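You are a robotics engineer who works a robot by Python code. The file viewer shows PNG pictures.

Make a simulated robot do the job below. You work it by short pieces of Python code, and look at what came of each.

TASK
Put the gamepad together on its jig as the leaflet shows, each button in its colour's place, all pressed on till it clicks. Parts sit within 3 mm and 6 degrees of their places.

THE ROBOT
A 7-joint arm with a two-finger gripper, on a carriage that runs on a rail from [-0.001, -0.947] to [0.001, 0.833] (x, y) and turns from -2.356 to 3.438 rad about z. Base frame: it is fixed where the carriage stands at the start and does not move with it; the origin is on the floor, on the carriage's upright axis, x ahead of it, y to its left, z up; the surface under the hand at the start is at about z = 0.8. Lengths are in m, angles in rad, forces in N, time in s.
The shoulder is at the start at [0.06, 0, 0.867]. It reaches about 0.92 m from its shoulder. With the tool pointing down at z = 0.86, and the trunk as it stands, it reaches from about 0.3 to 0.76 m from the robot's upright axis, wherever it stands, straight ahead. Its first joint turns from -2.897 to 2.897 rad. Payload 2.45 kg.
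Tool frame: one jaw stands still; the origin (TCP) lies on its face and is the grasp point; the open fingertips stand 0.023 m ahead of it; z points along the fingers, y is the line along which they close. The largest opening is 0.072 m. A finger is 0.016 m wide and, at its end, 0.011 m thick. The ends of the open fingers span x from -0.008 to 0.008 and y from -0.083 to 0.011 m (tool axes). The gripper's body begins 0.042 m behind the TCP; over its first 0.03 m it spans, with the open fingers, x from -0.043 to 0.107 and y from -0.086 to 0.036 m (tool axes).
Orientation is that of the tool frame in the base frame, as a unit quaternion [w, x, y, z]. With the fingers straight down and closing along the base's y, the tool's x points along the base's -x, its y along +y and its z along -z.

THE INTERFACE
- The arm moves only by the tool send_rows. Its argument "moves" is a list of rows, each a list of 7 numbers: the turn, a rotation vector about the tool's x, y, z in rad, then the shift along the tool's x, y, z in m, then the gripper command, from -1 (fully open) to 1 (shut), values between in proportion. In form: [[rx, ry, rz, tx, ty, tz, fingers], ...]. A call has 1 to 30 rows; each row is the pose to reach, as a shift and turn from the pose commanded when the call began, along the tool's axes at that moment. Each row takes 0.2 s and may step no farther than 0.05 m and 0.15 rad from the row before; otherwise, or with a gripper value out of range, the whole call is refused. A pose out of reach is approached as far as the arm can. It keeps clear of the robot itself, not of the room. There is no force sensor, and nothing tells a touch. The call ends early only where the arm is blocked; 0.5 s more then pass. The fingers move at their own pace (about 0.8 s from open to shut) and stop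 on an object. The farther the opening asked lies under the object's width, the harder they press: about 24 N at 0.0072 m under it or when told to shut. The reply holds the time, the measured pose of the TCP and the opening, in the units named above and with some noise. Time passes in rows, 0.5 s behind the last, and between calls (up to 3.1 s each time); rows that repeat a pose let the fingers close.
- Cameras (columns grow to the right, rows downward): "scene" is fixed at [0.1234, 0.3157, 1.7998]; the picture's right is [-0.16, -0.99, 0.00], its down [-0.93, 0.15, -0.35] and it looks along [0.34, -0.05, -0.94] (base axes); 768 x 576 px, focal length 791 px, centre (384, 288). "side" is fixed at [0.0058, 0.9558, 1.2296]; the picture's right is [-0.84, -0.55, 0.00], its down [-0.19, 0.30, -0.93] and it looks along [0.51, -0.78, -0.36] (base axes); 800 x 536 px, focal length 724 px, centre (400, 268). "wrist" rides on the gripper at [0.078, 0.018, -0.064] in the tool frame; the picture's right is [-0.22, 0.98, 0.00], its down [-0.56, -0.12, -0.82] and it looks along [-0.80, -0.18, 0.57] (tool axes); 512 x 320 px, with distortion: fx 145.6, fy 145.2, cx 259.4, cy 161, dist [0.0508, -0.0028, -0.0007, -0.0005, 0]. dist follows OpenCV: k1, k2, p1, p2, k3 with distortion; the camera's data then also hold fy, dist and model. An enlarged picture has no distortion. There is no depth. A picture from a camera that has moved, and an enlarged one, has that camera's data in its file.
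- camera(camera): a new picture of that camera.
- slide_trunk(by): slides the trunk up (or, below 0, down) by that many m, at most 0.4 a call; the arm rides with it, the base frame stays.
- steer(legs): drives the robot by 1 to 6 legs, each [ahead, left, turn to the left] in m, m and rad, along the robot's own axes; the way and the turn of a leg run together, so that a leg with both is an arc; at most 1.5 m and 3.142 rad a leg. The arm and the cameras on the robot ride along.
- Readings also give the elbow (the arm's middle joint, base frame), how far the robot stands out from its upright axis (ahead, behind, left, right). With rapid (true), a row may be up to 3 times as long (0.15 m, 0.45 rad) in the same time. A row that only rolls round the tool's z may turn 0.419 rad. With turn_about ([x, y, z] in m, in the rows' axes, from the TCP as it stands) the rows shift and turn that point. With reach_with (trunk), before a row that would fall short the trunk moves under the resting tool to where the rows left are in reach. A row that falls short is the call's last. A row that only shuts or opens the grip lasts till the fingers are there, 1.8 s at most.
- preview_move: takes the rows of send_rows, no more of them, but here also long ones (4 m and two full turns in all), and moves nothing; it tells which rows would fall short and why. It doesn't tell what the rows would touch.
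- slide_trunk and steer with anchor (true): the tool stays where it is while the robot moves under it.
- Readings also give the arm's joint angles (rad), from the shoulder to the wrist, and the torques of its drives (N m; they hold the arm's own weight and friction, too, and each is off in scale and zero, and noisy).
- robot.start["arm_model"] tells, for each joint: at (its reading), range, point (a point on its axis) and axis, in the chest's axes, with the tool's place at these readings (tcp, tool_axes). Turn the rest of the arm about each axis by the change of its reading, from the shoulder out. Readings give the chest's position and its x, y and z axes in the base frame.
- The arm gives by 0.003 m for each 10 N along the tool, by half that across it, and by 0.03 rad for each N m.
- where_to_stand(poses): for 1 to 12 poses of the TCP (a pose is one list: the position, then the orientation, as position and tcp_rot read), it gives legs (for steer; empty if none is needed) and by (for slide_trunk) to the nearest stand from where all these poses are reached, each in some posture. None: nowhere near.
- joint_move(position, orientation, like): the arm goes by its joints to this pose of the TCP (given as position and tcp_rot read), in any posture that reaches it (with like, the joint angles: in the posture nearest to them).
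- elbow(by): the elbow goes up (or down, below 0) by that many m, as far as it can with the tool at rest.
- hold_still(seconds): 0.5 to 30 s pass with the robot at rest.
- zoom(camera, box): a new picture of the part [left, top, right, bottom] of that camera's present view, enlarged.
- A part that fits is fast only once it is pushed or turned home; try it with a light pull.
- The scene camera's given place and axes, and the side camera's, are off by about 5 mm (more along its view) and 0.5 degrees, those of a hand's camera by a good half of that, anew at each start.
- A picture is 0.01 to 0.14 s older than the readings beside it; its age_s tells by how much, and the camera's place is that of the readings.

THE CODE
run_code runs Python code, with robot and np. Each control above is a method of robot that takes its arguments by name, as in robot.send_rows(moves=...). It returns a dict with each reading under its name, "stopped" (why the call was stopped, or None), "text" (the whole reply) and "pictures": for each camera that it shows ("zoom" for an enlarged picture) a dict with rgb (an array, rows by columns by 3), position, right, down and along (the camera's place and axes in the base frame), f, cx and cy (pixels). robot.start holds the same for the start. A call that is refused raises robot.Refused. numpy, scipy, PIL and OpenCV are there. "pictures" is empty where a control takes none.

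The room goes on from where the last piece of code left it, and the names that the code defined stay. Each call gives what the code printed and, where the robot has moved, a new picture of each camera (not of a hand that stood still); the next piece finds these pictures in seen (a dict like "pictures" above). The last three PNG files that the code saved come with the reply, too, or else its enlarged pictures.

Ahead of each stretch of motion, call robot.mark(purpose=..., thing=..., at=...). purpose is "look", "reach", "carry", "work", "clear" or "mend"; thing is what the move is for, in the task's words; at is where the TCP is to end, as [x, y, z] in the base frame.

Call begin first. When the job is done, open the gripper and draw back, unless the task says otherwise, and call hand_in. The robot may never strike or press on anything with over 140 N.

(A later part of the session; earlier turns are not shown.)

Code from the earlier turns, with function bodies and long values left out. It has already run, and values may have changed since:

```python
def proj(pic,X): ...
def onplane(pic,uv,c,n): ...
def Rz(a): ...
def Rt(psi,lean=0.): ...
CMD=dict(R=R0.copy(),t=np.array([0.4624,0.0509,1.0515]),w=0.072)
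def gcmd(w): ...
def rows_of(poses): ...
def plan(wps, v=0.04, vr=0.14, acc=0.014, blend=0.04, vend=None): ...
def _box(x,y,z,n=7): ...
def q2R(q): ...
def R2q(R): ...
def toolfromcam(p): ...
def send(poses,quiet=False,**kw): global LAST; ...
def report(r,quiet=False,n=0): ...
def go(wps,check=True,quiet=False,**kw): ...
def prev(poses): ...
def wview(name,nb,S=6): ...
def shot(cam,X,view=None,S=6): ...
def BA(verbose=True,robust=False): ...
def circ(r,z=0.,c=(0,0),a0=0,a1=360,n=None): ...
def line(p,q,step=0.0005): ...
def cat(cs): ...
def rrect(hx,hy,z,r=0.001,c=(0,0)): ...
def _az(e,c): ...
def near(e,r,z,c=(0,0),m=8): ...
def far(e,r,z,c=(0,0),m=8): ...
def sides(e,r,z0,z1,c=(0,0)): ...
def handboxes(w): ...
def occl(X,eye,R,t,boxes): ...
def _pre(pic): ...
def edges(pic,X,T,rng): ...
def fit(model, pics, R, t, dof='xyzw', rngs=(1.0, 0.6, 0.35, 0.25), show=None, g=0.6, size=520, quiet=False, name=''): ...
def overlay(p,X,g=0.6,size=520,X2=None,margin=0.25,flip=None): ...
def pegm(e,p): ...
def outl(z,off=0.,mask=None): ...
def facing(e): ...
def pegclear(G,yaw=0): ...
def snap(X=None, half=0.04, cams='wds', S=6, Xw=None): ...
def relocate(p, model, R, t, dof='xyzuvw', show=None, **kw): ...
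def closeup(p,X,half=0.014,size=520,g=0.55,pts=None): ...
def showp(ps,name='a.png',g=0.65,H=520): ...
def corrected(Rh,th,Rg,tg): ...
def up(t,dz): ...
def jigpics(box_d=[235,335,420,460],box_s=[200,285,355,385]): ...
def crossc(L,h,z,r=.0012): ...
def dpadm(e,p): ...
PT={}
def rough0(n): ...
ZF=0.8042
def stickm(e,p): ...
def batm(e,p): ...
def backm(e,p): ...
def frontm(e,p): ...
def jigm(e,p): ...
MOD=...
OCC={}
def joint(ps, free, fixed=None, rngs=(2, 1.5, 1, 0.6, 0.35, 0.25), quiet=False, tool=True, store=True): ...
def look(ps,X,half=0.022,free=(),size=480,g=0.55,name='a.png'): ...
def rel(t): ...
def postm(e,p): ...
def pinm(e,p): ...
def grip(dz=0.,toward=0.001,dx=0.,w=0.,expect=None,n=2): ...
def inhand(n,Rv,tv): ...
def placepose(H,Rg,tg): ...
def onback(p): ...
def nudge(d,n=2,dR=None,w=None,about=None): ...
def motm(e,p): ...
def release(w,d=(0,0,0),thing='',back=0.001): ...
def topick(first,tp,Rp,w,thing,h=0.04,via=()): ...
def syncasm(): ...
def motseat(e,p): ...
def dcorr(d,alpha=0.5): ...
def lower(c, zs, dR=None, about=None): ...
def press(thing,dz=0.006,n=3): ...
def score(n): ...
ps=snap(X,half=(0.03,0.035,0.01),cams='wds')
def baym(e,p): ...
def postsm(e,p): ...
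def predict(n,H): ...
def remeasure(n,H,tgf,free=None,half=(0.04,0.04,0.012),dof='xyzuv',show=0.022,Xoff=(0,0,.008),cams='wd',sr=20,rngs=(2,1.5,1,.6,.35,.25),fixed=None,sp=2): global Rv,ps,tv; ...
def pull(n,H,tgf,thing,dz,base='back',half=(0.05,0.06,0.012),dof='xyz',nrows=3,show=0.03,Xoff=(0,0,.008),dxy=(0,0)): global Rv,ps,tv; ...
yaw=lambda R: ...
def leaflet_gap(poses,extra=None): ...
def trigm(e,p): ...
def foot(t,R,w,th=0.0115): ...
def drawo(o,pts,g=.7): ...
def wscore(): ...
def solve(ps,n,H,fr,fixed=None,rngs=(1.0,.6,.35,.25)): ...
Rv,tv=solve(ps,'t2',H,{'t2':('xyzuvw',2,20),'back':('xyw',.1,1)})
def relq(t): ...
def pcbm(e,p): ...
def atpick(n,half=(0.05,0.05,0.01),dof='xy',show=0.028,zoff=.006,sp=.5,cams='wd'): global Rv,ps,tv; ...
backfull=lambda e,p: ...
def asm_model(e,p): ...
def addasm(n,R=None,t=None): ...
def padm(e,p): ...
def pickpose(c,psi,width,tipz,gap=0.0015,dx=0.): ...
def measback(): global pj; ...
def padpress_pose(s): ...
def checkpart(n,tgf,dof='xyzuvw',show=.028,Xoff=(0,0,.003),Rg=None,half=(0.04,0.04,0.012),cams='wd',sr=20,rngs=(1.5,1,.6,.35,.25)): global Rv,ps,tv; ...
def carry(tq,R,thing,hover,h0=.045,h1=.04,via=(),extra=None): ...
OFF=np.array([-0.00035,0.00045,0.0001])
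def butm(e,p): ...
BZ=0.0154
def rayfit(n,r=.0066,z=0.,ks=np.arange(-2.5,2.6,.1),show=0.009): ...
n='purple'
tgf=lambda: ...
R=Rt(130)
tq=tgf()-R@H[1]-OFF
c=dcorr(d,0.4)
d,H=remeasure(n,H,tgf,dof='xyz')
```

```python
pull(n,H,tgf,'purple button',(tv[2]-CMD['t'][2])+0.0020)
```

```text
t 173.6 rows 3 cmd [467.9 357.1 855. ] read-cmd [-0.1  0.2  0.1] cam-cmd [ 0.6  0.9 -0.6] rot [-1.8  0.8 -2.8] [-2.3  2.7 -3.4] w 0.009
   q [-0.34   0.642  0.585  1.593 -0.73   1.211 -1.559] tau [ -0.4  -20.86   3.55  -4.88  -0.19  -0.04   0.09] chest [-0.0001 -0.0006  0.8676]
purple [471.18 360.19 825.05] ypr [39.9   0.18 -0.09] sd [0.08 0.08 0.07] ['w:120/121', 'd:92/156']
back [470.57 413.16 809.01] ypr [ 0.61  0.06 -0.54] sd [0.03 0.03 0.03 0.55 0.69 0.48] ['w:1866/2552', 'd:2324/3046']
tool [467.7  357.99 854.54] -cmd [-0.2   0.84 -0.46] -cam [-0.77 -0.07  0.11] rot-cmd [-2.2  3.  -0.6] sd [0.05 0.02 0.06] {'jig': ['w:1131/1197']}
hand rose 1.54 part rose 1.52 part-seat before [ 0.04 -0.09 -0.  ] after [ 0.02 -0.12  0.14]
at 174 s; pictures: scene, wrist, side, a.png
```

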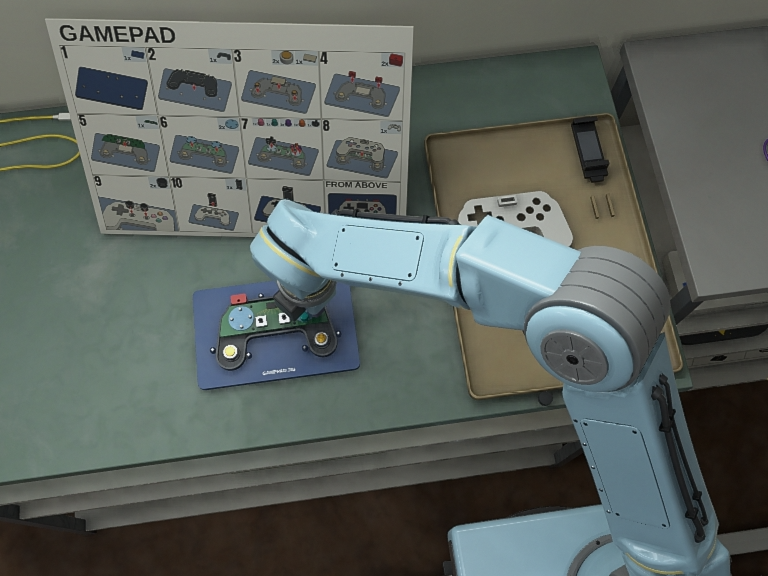

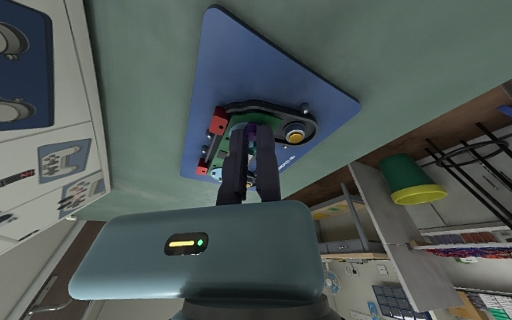

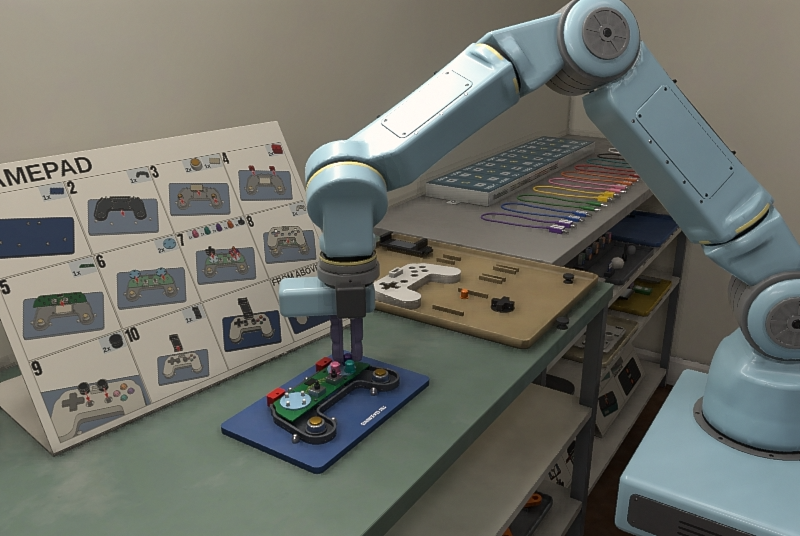

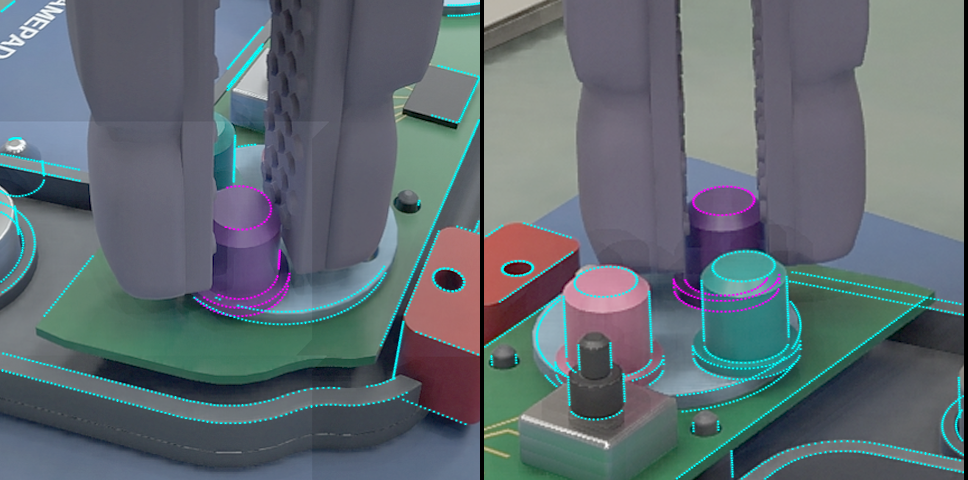

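```python
addasm('purple',np.eye(3),(0,-.053,BZ)); syncasm()
print(PT['orange'][1]*1000)
tp,Rp=pickpose(PT['orange'][1],90,0.0104,ZF+0.0062,gap=.0014,dx=-0.0035)
first=release(0.0148,d=(0,0,-0.0018),thing='purple button')
topick(first,tp,Rp,0.0155,'orange button',h=0.045)
pj=measback()
atpick('orange',half=(0.03,0.03,0.01))
```

```text
[473.8743  68.4719 804.2236]
t 178.2 rows 18 cmd [467.1  71.3 833.4] read-cmd [-0.5  0.2 -1.4] cam-cmd [-1.2  0.9 -0.8] rot [-4.2 -1.4  2.8] [-4.3  0.5  5.1] w 0.0146
   q [ 0.182  0.375  0.442  2.089 -0.466  0.843 -1.379] tau [ -0.05 -14.51   1.69  -4.16   0.03  -0.08   0.06] chest [-0.0006  0.0003  0.8675]
back t [470.58 413.66 808.13] ypr [1.13 0.11 0.03] n [4110, 4780] med 0.08 inl 0.77 sd [0.01 0.01 0.02 0.3  0.47 0.25]
tool [466.79  72.44 832.56] -cmd [-0.28  1.17 -0.84] -cam [0.92 0.23 0.  ] rot-cmd [-4.2  0.4  5.1] sd [0.14 0.38 0.45] {'orange': ['w:191/199']}
orange [473.94  68.48 804.22] ypr [0. 0. 0.] sd [0.12 0.15] ['w:191/199', 'd:112/125']
tool [466.87  72.49 832.5 ] -cmd [-0.2   1.22 -0.9 ] -cam [ 1.    0.28 -0.05] rot-cmd [-4.2  0.4  5.1] sd [0.19 0.4  0.45] {}
inhand [ 3.93 -7.06 28.29] tip above base 5.28
at 178 s; pictures: scene, wrist, side, a.png
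```

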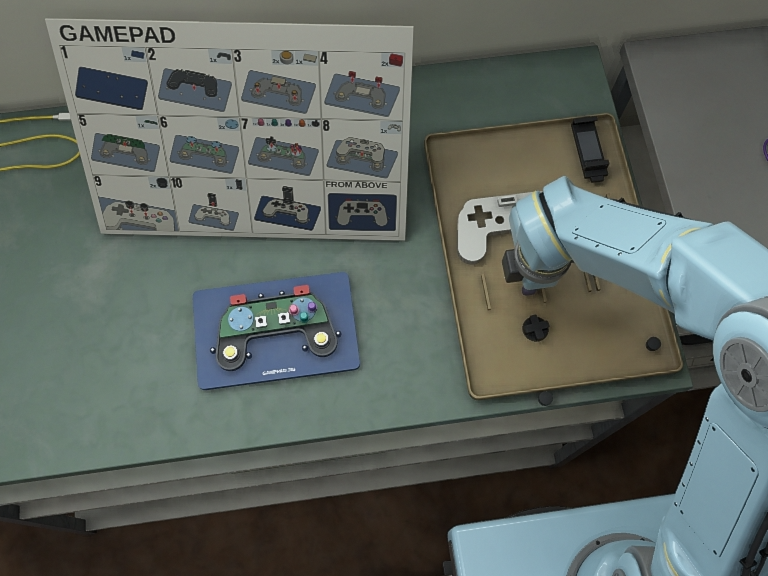

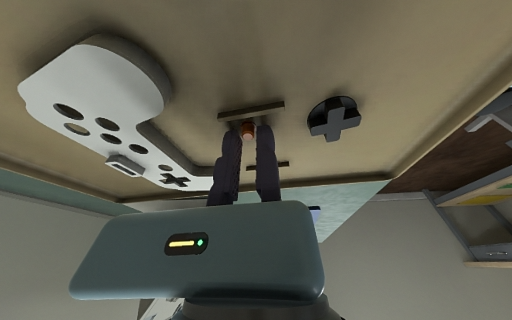

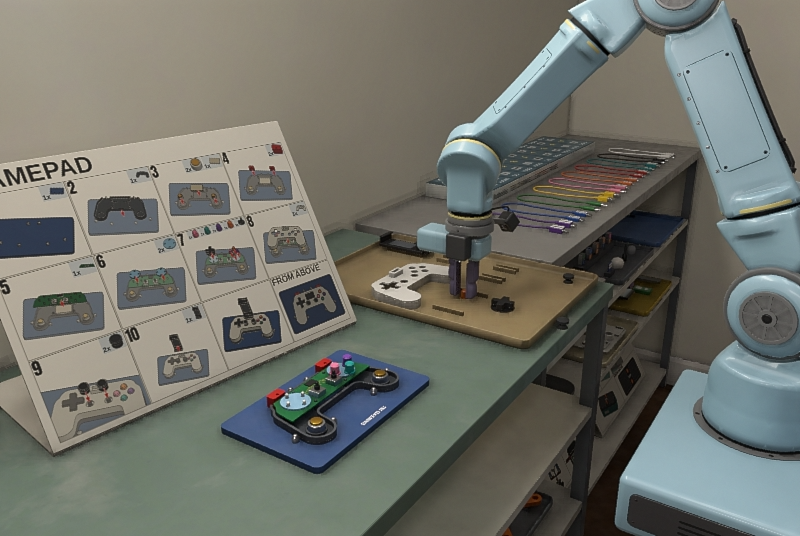

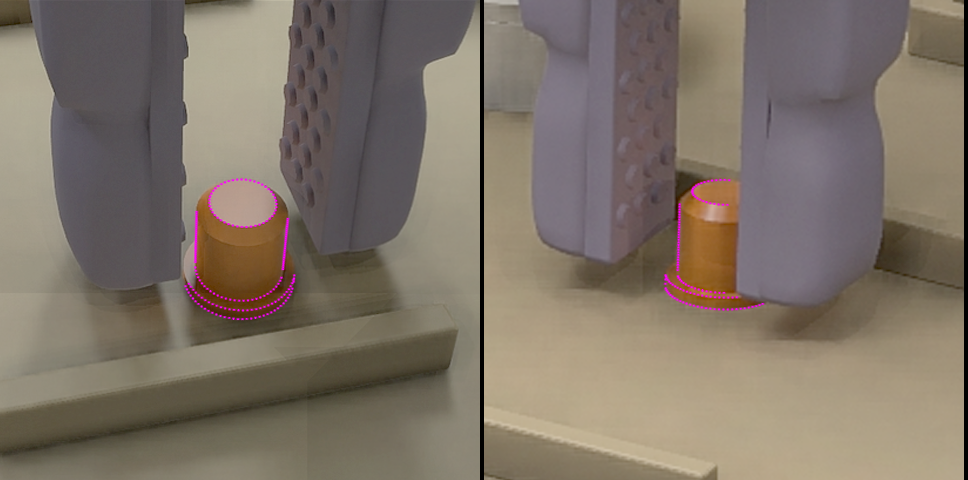

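```python
grip(dz=0.0003,toward=0.0017,dx=0.0004,expect=0.0104)
n='orange'
H=(Rt(90).T,np.array([3.7,-4.4,28.4])/1000)
tgf=lambda:onback((.012,-.041,BZ))
R=Rt(1.1); tq=tgf()-R@H[1]-OFF
carry(tq,R,'orange button',0.0078,h0=.045)
d,H=remeasure(n,H,tgf,dof='xyz')
print((tv-CMD['t'])*1000)
```

```text
t 179.1 rows 3 cmd [468.8  70.9 833.7] read-cmd [-0.2 -0.2 -0.4] cam-cmd [-0.6  0.9 -2. ] rot [-4.2 -1.4  2.8] [-4.  -0.2  3.9] w 0.0094
   q [ 0.182  0.379  0.44   2.084 -0.468  0.846 -1.381] tau [ -0.37 -14.8    1.66  -3.87   0.    -0.04   0.09] chest [-0.0006  0.0003  0.8676]
t 183.6 rows 21 cmd [487.4 376.9 859.6] read-cmd [ 0.7 -0.1 -0.9] cam-cmd [-0.9 -0.3 -1.7] rot [4.  2.  0.8] [0.9 1.4 0.1] w 0.0094
   q [-0.618  0.635  0.168  1.473 -0.45   1.225  0.452] tau [ -0.37 -21.41   1.01  -4.68   0.06   0.03   0.11] chest [-0.0006  0.0003  0.8675]
orange [482.7  372.54 830.53] ypr [-88.85   0.1   -0.15] sd [0.14 0.11 0.15] ['w:136/142', 'd:95/127']
back [470.57 413.69 808.13] ypr [1.17 0.11 0.03] sd [0.02 0.03 0.53] ['w:1627/1913', 'd:2486/3357']
tool [486.44 376.94 858.96] -cmd [-0.94  0.03 -0.63] -cam [0.   0.37 1.09] rot-cmd [2.3 3.5 1.3] sd [0.06 0.06 0.08] {'jig': ['w:251/342']}
OFF [-0.73 -0.4   7.04] inhand [ 3.73 -4.39 28.43]
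[-0.9398  0.0273 -0.6266]
at 184 s; pictures: scene, wrist, side, a.png
```

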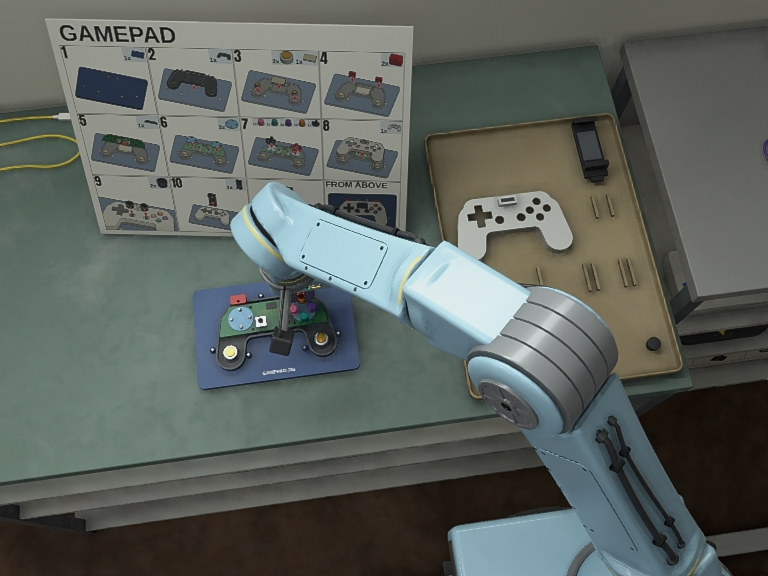

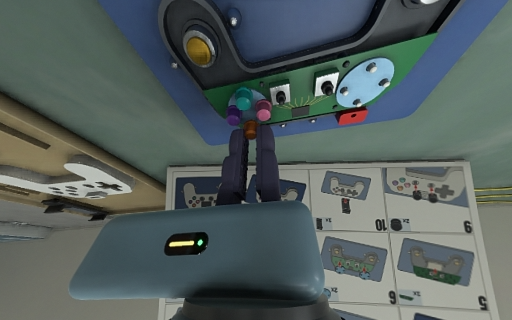

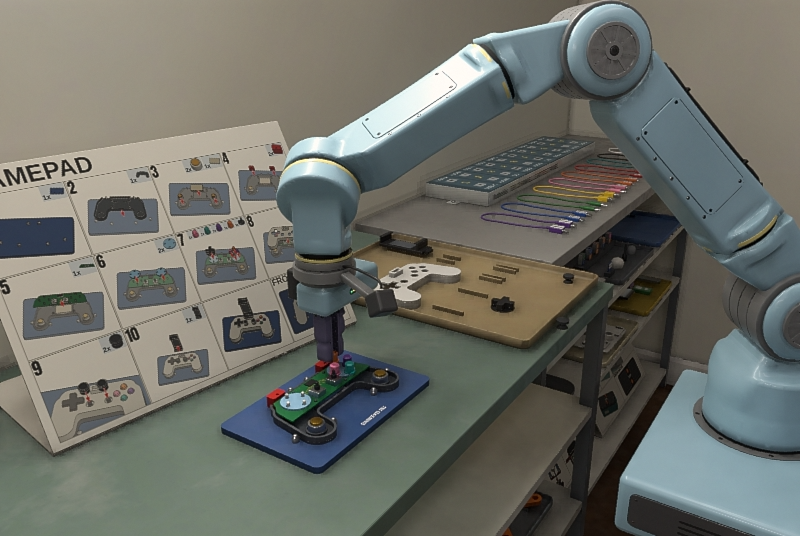

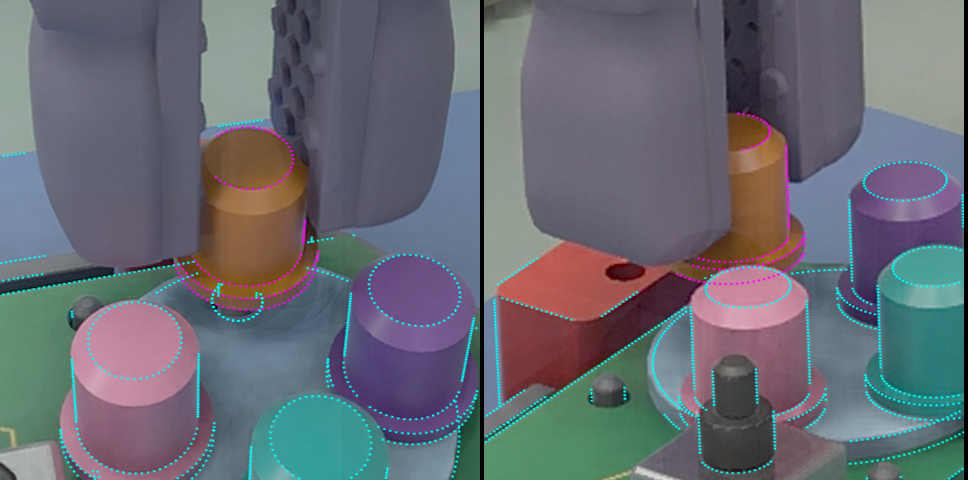

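```python
c=dcorr(d,0.5); print(c*1000)
lower(c,[-0.8,-2.4,-4.8,-7.3])
d,H=remeasure(n,H,tgf,dof='xyz')
print((tv-CMD['t'])*1000)
```

```text
[ 0.4381  0.1889 -7.4058]
t 184.7 rows 4 cmd [487.8 377.1 852.3] read-cmd [-0.8 -0.8  1.7] cam-cmd [-1.7  1.5  0.8] rot [4.  2.  0.8] [1.4 1.4 0.3] w 0.0094
   q [-0.618  0.644  0.166  1.478 -0.445  1.21   0.459] tau [ -0.89 -19.79   0.9   -4.48   0.06   0.01   0.14] chest [-0.0007  0.0002  0.8676]
orange [482.87 372.88 824.83] ypr [-88.86   0.08  -0.09] sd [0.17 0.12 0.19] ['w:134/142', 'd:54/126']
back [470.53 413.67 808.13] ypr [1.14 0.11 0.03] sd [0.02 0.03 0.53] ['w:1557/1773', 'd:2461/3291']
tool [486.64 377.25 853.2 ] -cmd [-1.17  0.15  0.92] -cam [ 0.5  -1.37  0.14] rot-cmd [2.3 3.2 1.4] sd [0.06 0.05 0.08] {'jig': ['w:260/318']}
OFF [-0.5  -0.03  1.34] inhand [ 3.77 -4.36 28.38]
[-1.1735  0.1474  0.9165]
at 185 s; pictures: scene, wrist, side, a.png
```

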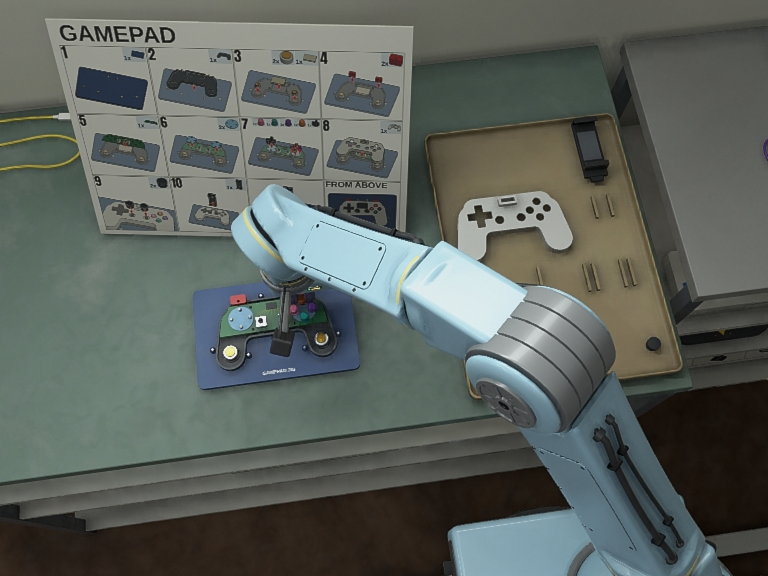

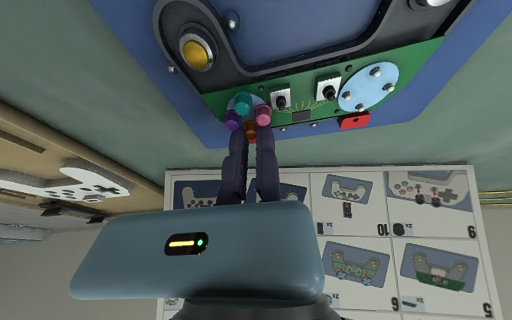

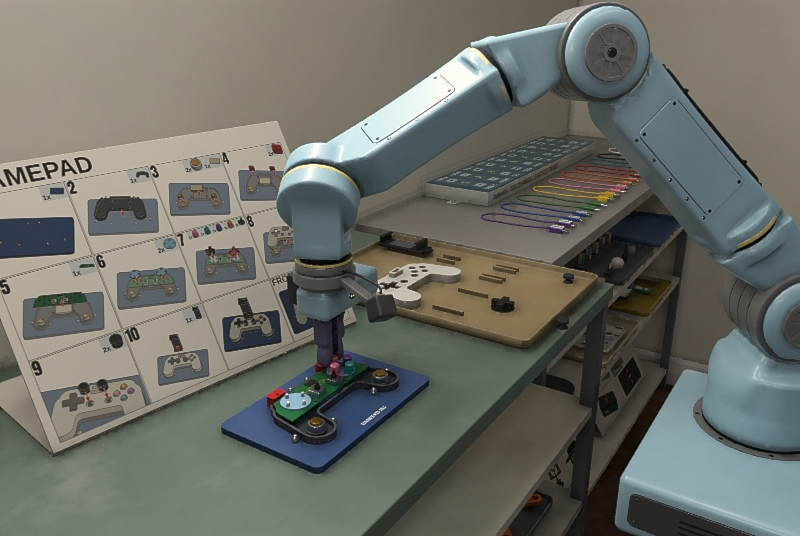

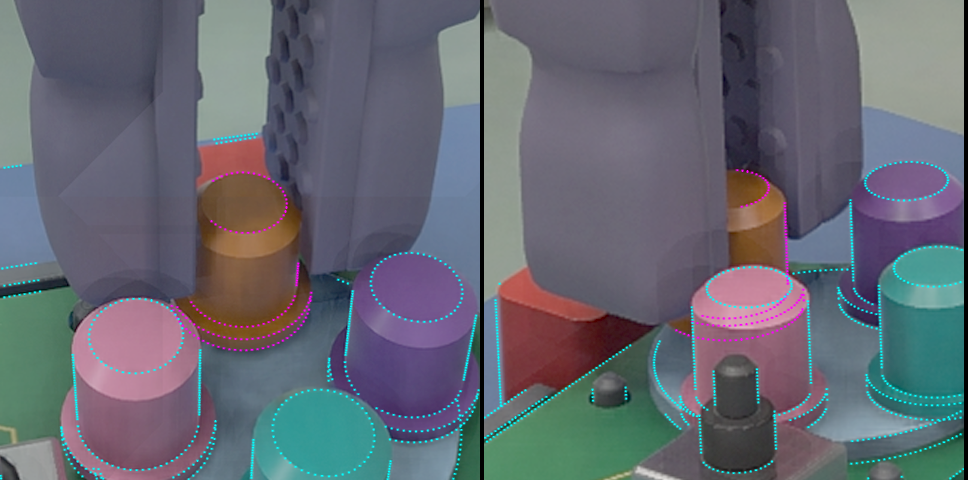

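```python
robot.mark(purpose='work',thing='orange button',at=list(up(CMD['t'],-.006)))
nudge([0.0003,0,-0.0060],n=3)
d,H=remeasure(n,H,tgf,dof='xyz')
print((tv-CMD['t'])*1000)
```

```text
t 185.6 rows 3 cmd [488.1 377.1 846.3] read-cmd [-1.  -1.3  5.7] cam-cmd [0.1 1.  5.5] rot [4.  0.  0.8] [3.5 0.8 0.1] w 0.0094
   q [-0.618  0.646  0.166  1.478 -0.445  1.204  0.461] tau [ -0.1  -14.08   0.78  -2.09   0.19  -0.13   0.08] chest [-0.001   0.      0.8677]
orange [483.19 372.99 823.67] ypr [-88.87   0.13   0.01] sd [0.16 0.13 0.17] ['w:126/142', 'd:61/126']
back [470.51 413.7  808.13] ypr [1.13 0.11 0.03] sd [0.02 0.03 0.54] ['w:1602/1825', 'd:2447/3278']
tool [486.91 377.35 852.08] -cmd [-1.2   0.25  5.79] -cam [-1.27 -0.79  0.3 ] rot-cmd [3.4 1.8 1.4] sd [0.06 0.05 0.08] {'jig': ['w:269/336']}
OFF [-0.16  0.05  0.18] inhand [ 3.76 -4.39 28.41]
[-1.2045  0.2513  5.7948]
at 186 s; pictures: scene, wrist, side, a.png
```

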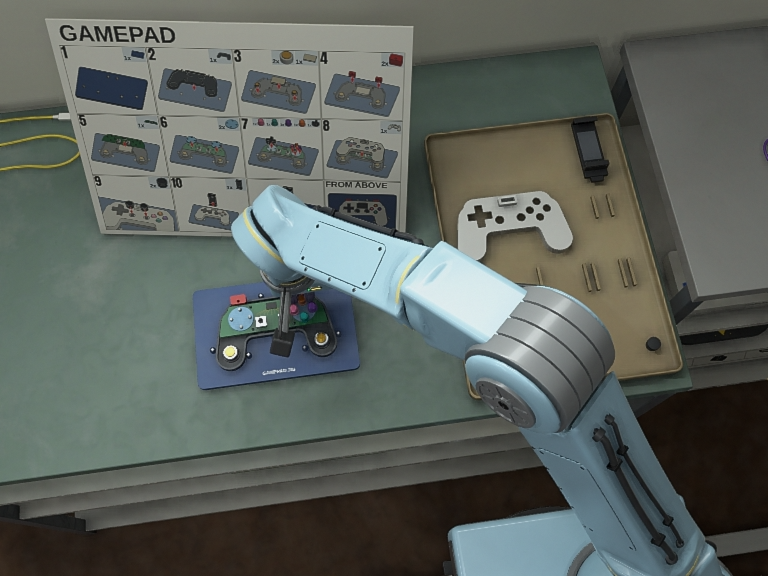

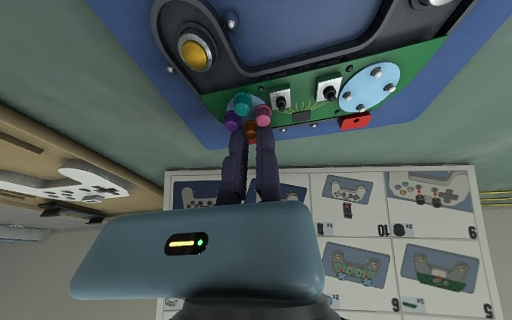

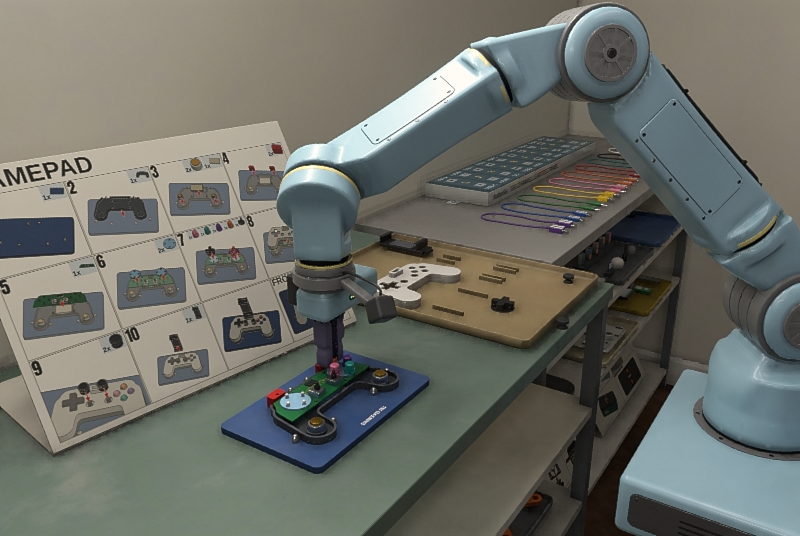

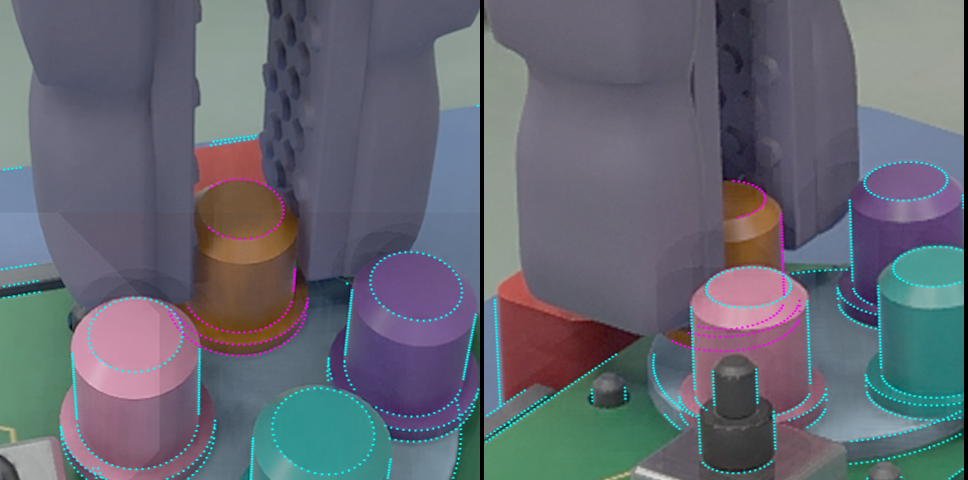

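```python
pull(n,H,tgf,'orange button',(tv[2]-CMD['t'][2])+0.0020)
print(PT['dpad'][1]*1000,yaw(PT['dpad'][0]))
```

```text
t 186.5 rows 3 cmd [488.1 377.1 854.1] read-cmd [-1.5 -0.1 -0.5] cam-cmd [-1.9  0.  -1. ] rot [4.  2.  0.8] [ 2.1  1.  -0.5] w 0.0094
   q [-0.62   0.642  0.166  1.48  -0.445  1.208  0.459] tau [ -0.93 -22.3    1.05  -4.76   0.02  -0.03   0.13] chest [-0.0007  0.0003  0.8674]
orange [482.31 372.84 824.39] ypr [-88.92   0.05  -0.08] sd [0.16 0.13 0.17] ['w:123/142', 'd:60/126']
back [469.87 413.63 808.59] ypr [ 0.92 -0.07 -0.06] sd [0.06 0.07 0.05 0.7  0.85 0.65] ['w:2523/3002', 'd:2358/3290']
tool [486.12 377.24 852.74] -cmd [-1.99  0.14 -1.34] -cam [-0.13  0.14 -0.35] rot-cmd [2.2 4.  0.7] sd [0.06 0.07 0.06] {'jig': ['w:478/576']}
hand rose 0.66 part rose 0.72 part-seat before [-0.16  0.05  0.18] after [-0.2  -0.    0.34]
[408.9058  72.6165 803.88  ] 6.425383105238674
at 187 s; pictures: scene, wrist, side, a.png
```

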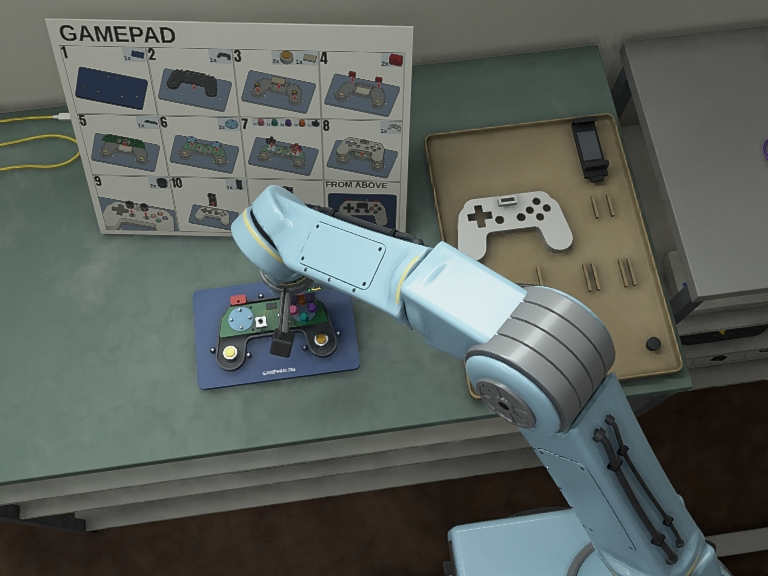

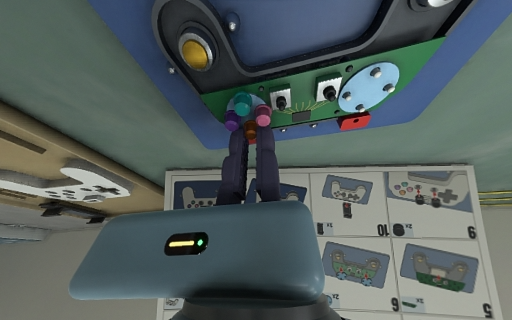

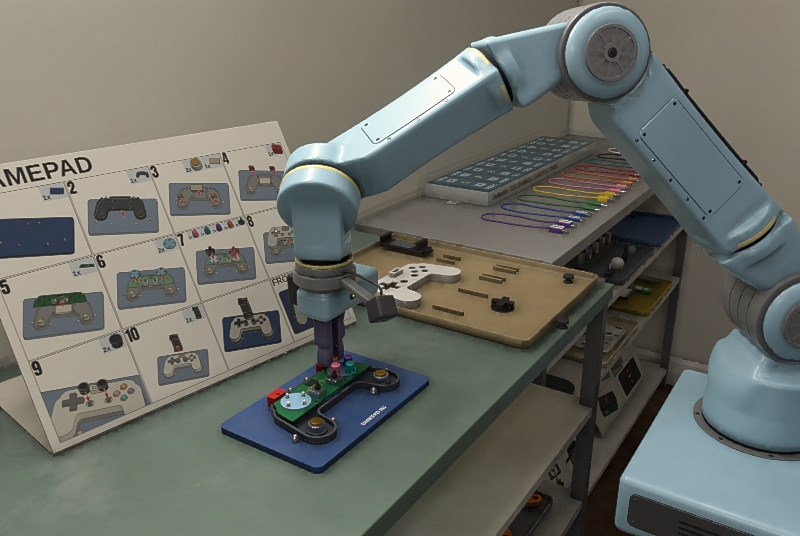

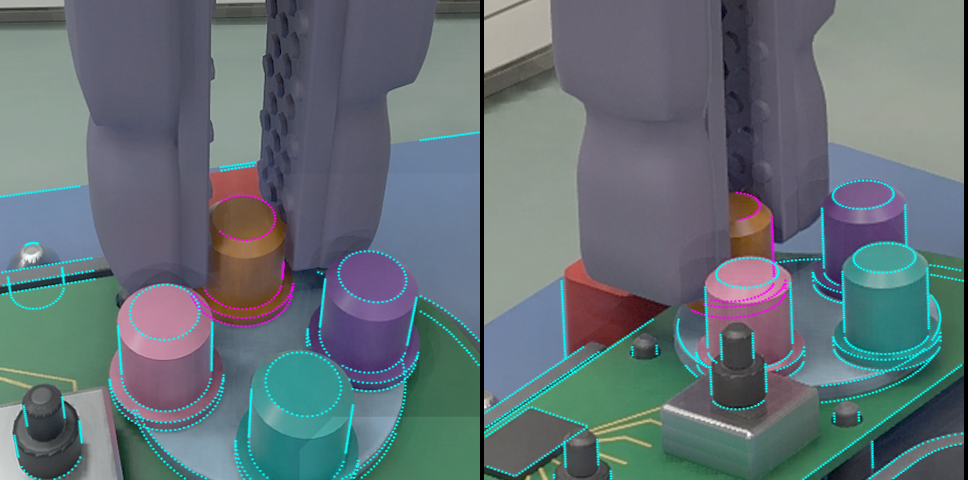

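```python
addasm('orange',np.eye(3),(.012,-.041,BZ)); syncasm()
tp,Rp=pickpose(PT['dpad'][1],6.4,0.0324,ZF+0.0050,gap=.0020)
first=release(0.0148,d=(0.0009,0,-0.0016),thing='orange button')
topick(first,tp,Rp,0.0385,'D-pad',h=0.045)
pj=measback()
atpick('dpad',half=(0.04,0.04,0.01),dof='xyzw')
```

```text
t 191.3 rows 18 cmd [406.7  90.  832.2] read-cmd [0.6 0.3 0. ] cam-cmd [ 0.1  1.5 -0.1] rot [-2.1  1.9 -3.7] [ 1.5  2.6 -1.4] w 0.0389
   q [-0.164  0.246  0.101  2.258 -0.232  0.745 -0.007] tau [ -0.52 -12.69   0.25  -3.68  -0.08   0.08   0.12] chest [-0.0006  0.0003  0.8675]
back t [470.69 413.1  808.16] ypr [0.62 0.09 0.03] n [4216, 4861] med 0.078 inl 0.77 sd [0.01 0.01 0.02 0.31 0.5  0.24]
tool [407.37  90.93 832.61] -cmd [0.69 0.93 0.41] -cam [ 0.56 -0.58  0.53] rot-cmd [ 1.5  2.5 -1.5] sd [0.26 0.11 0.29] {'dpad': ['w:240/281']}
dpad [408.96  72.59 803.97] ypr [6.44 0.   0.  ] sd [0.2  0.37 0.19 4.67] ['w:241/281', 'd:74/142']
tool [407.44  90.9  832.68] -cmd [0.76 0.9  0.48] -cam [ 0.63 -0.61  0.6 ] rot-cmd [ 1.5  2.5 -1.6] sd [0.31 0.37 0.32] {}
inhand [  0.43 -18.42  28.68] tip above base 5.71
at 191 s; pictures: scene, wrist, side, a.png
```

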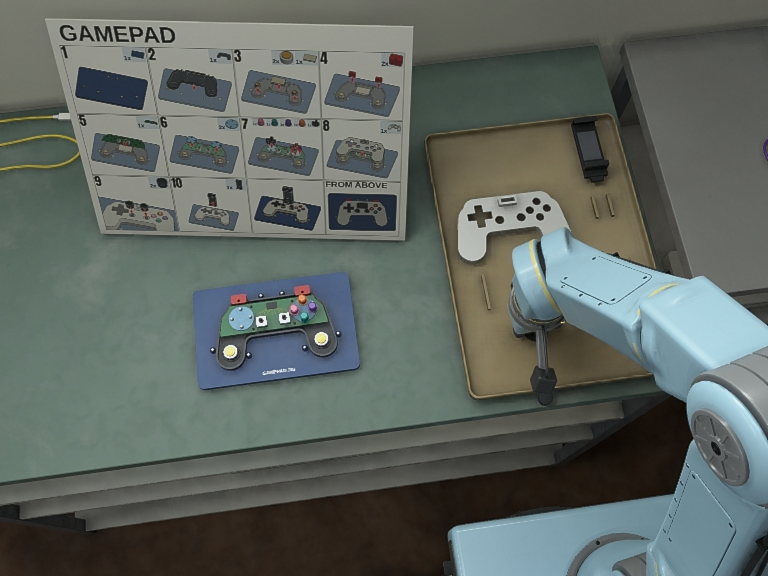

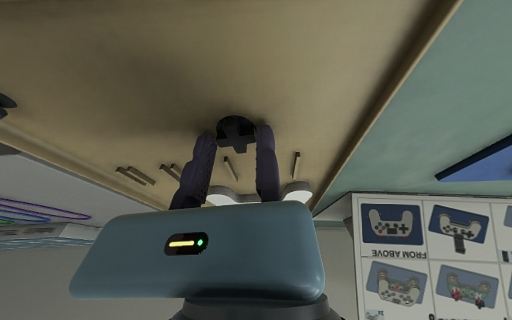

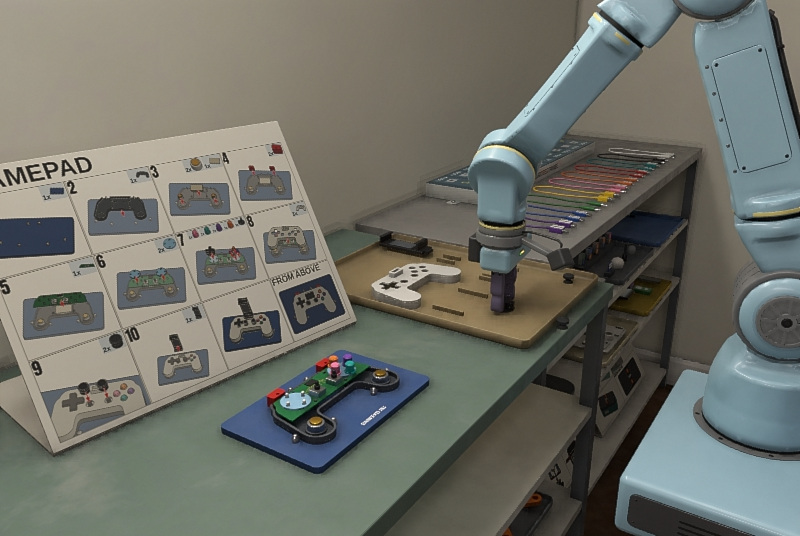

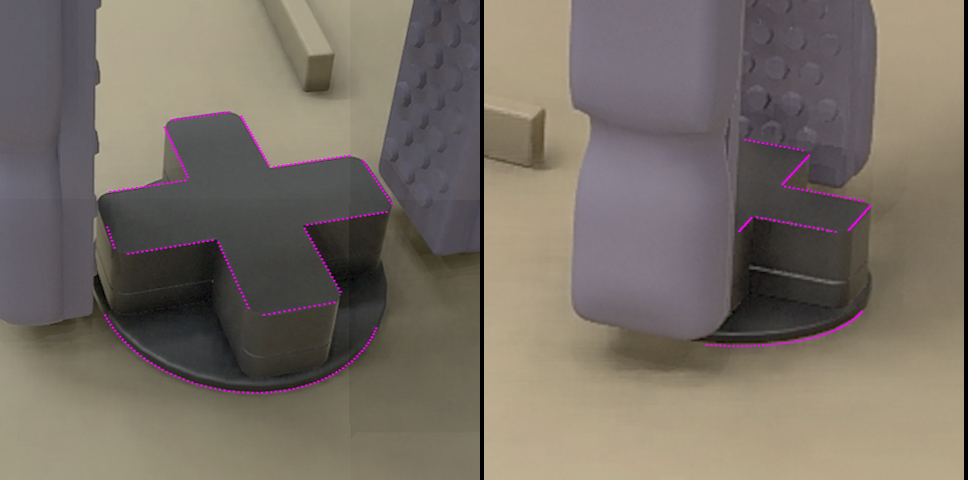

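```python
P0=PT['dpad']; res=[]
for r in(.0166,.0168,.017,.0172):
  for h in(.0113,.0115,.0117):
    MOD['dpad']=lambda e,p,r=r,h=h: cat([crossc(.0162,.005,h),near(e,r,0,m=15)])
    PT['dpad']=(P0[0],np.r_[P0[1][:2],ZF]); joint(ps,{'dpad':('xyw',.5,10)},rngs=(.5,.35,.25),quiet=True)
    s=[]
    for p,n_,P,U,N,mm,_ in joint.data:
        if n_=='dpad':
            e=((proj(p,P@PT['dpad'][0].T+PT['dpad'][1])-U)*N).sum(1)*mm; s.append(int((np.abs(e)<.1).sum()))
    res.append((sum(s),r,h,s,(PT['dpad'][1]*1000).round(2)))
for r_ in sorted(res,key=lambda x:-x[0])[:5]: print(r_)
_,r,h,_,_=max(res,key=lambda x:x[0])
MOD['dpad']=lambda e,p,r=r,h=h: cat([crossc(.0162,.005,h),near(e,r,0,m=15)])
PT['dpad']=(P0[0],np.r_[P0[1][:2],ZF]); Rv,tv=joint(ps,{'dpad':('xyw',.5,10)},rngs=(.5,.35,.25))
print(inhand('dpad',Rv,tv)[1]*1000)
look(ps,up(PT['dpad'][1],.005),0.022,['dpad'],size=800)
```

```text
(328, 0.017, 0.0115, [236, 92], array([408.94,  72.55, 804.2 ]))
(323, 0.0172, 0.0113, [224, 99], array([409.09,  72.37, 804.2 ]))
(311, 0.0172, 0.0115, [219, 92], array([409.05,  72.45, 804.2 ]))
(291, 0.017, 0.0117, [216, 75], array([408.88,  72.57, 804.2 ]))
(286, 0.017, 0.0113, [207, 79], array([408.96,  72.48, 804.2 ]))
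dpad [408.92  72.56 804.2 ] ypr [6.46 0.   0.  ] sd [0.1  0.18 4.73] ['w:257/281', 'd:116/144']
tool [407.8   90.76 832.3 ] -cmd [1.12 0.75 0.1 ] -cam [ 0.99 -0.76  0.22] rot-cmd [ 1.5  2.5 -1.7] sd [0.27 0.21 0.28] {}
[  0.813  -18.2652  28.0699]
at 191 s; pictures: a.png
```

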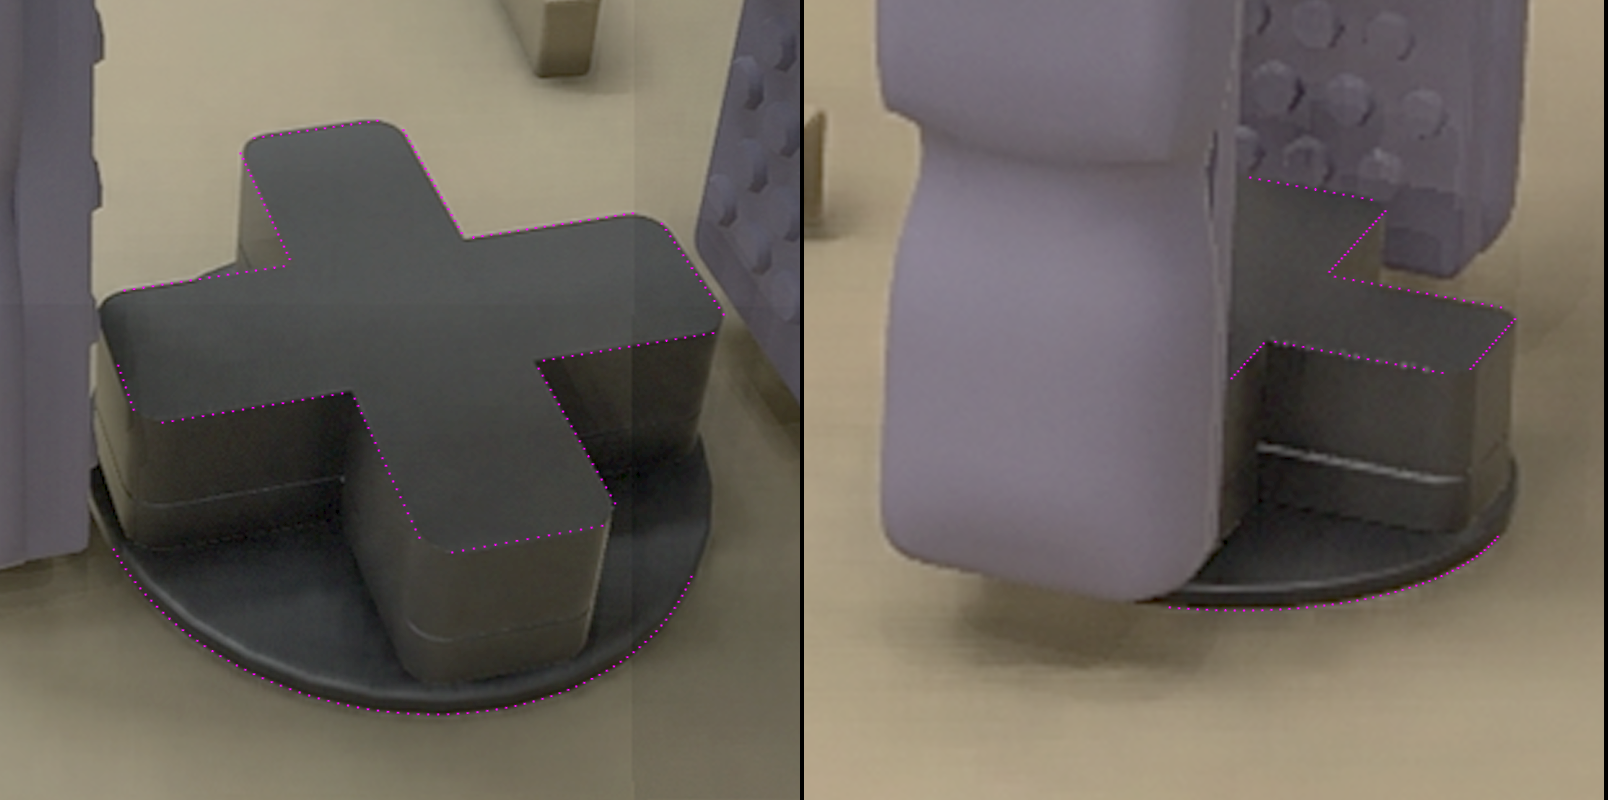

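```python
grip(toward=0.0019,dx=0.0004,expect=0.0324)
n='dpad'
H=(Rt(6.4).T@Rz(6.4),np.array([0.5,-15.5,28.2])/1000)
tgf=lambda:onback((0,.041,BZ))
tq,R=placepose(H,Rz(90+yaw(PT['back'][0])),tgf())
carry(tq,R,'D-pad',0.0072,h0=.045)
d,H=remeasure(n,H,tgf,dof='xyzuvw',show=0.028)
print((tv-CMD['t'])*1000)
```

```text
t 192.2 rows 3 cmd [406.5  88.1 832.2] read-cmd [0.6 0.3 0.6] cam-cmd [1.1 0.7 1.9] rot [-2.1  1.9 -3.7] [-0.9  3.1 -4.1] w 0.0316
   q [-0.161  0.244  0.099  2.26  -0.232  0.744 -0.012] tau [ -0.6  -12.15   0.23  -3.63   0.02   0.02   0.09] chest [-0.0006  0.0003  0.8675]
t 196.4 rows 20 cmd [455.1 454.  858.9] read-cmd [-0.1 -1.3  0.1] cam-cmd [ 0.7 -0.2 -0.7] rot [-2.8 -0.  -2.3] [-0.9  2.3 -2.1] w 0.0316
   q [-0.609  0.747  0.44   1.318 -0.707  1.356 -0.885] tau [ -0.11 -23.26   2.99  -4.78   0.02  -0.18   0.11] chest [-0.0006  0.0003  0.8675]
dpad [470.69 454.02 830.63] ypr [90.76  0.    0.16] sd [0.1  0.11 0.06 6.38 5.53 4.77] ['w:208/252', 'd:176/194']
back [470.71 413.05 808.16] ypr [0.63 0.09 0.03] sd [0.02 0.03 0.45] ['w:1058/1847', 'd:2416/3460']
tool [454.99 453.89 859.51] -cmd [-0.13 -0.09  0.63] -cam [-0.88  0.09  1.32] rot-cmd [-3.4  1.7 -1.6] sd [0.06 0.08 0.09] {'jig': ['w:172/368']}
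OFF [ 0.4  -0.01  7.05] inhand [ -0.09 -15.75  28.86]
[-0.133  -0.0854  0.634 ]
at 196 s; pictures: scene, wrist, side, a.png
```

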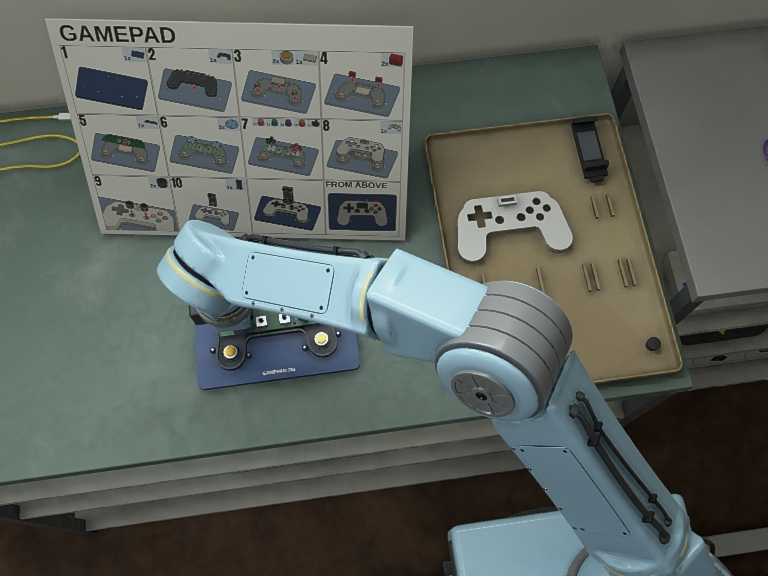

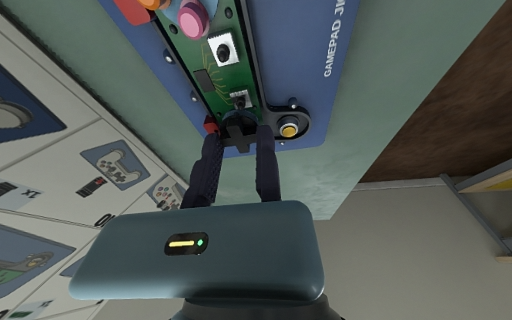

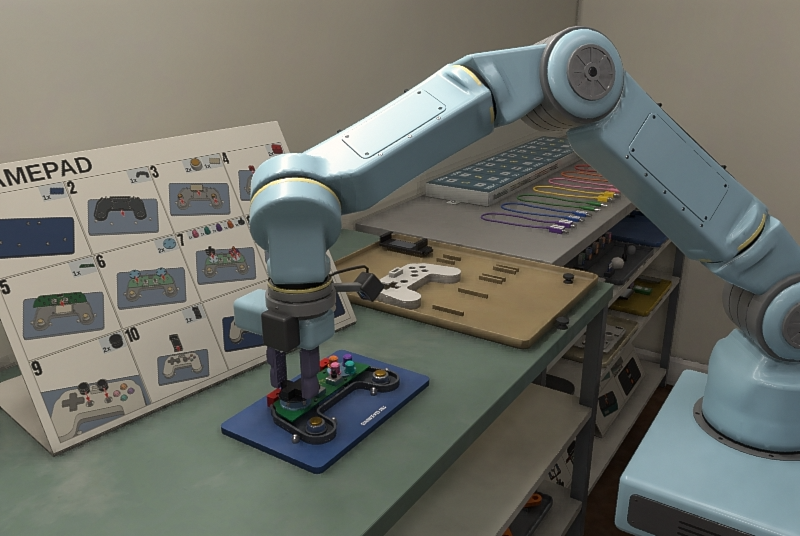

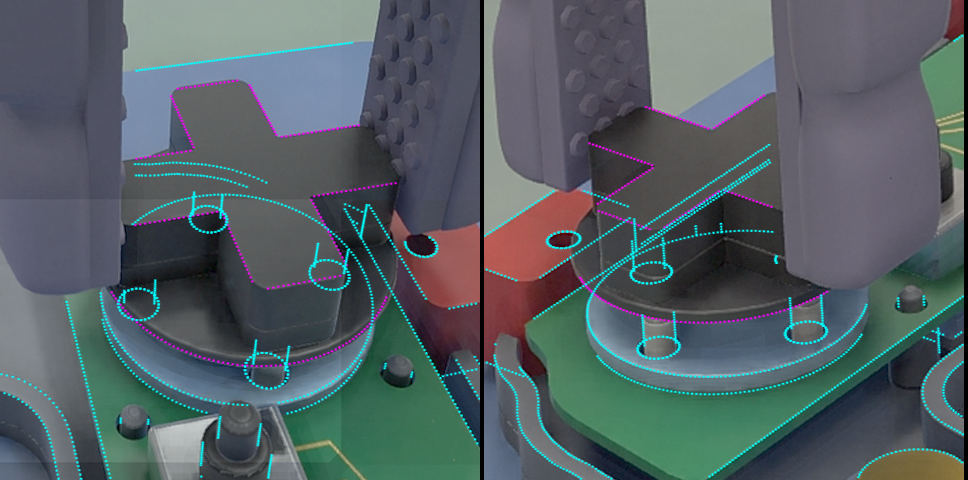

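```python
OCC['dpad']=[((-.016,.016),(-.005,.005),(0,.0113)),((-.005,.005),(-.016,.016),(0,.0113)),((-.012,.012),(-.012,.012),(0,.001)),((-.0155,.0155),(-.0075,.0075),(0,.001)),((-.0075,.0075),(-.0155,.0155),(0,.001))]
c=dcorr(d,0.4); print(c*1000)
lower(c,[-0.8,-2.2,-4.4,-6.6])
d,H=remeasure(n,H,tgf,dof='xyzuvw',show=0.028)
print((tv-CMD['t'])*1000)
```

```text
[-0.3127 -0.2021 -6.8367]
t 197.6 rows 4 cmd [454.8 453.8 852.3] read-cmd [-1.  -0.1 -0.4] cam-cmd [-0.7 -0.3  0.1] rot [-2.8 -0.  -2.3] [-1.5 -1.  -2.1] w 0.0316
   q [-0.611  0.752  0.44   1.33  -0.703  1.333 -0.871] tau [ -0.91 -22.91   3.    -4.23   0.07   0.04   0.15] chest [-0.0006  0.0003  0.8676]
dpad [469.27 454.34 823.99] ypr [90.78  0.02  0.04] sd [0.1  0.11 0.06 6.26 5.52 4.7 ] ['w:194/252', 'd:177/195']
back [470.2  413.23 808.16] ypr [0.99 0.09 0.03] sd [0.03 0.03 0.49] ['w:863/1200', 'd:2084/2808']
tool [453.49 454.17 852.84] -cmd [-1.32  0.4   0.56] -cam [-0.6   0.72  0.44] rot-cmd [-2.8 -1.2 -2. ] sd [0.06 0.09 0.09] {'jig': ['w:169/370']}
OFF [-0.23  0.12  0.42] inhand [ -0.11 -15.75  28.86]
[-1.3183  0.399   0.5619]
at 198 s; pictures: scene, wrist, side, a.png
```

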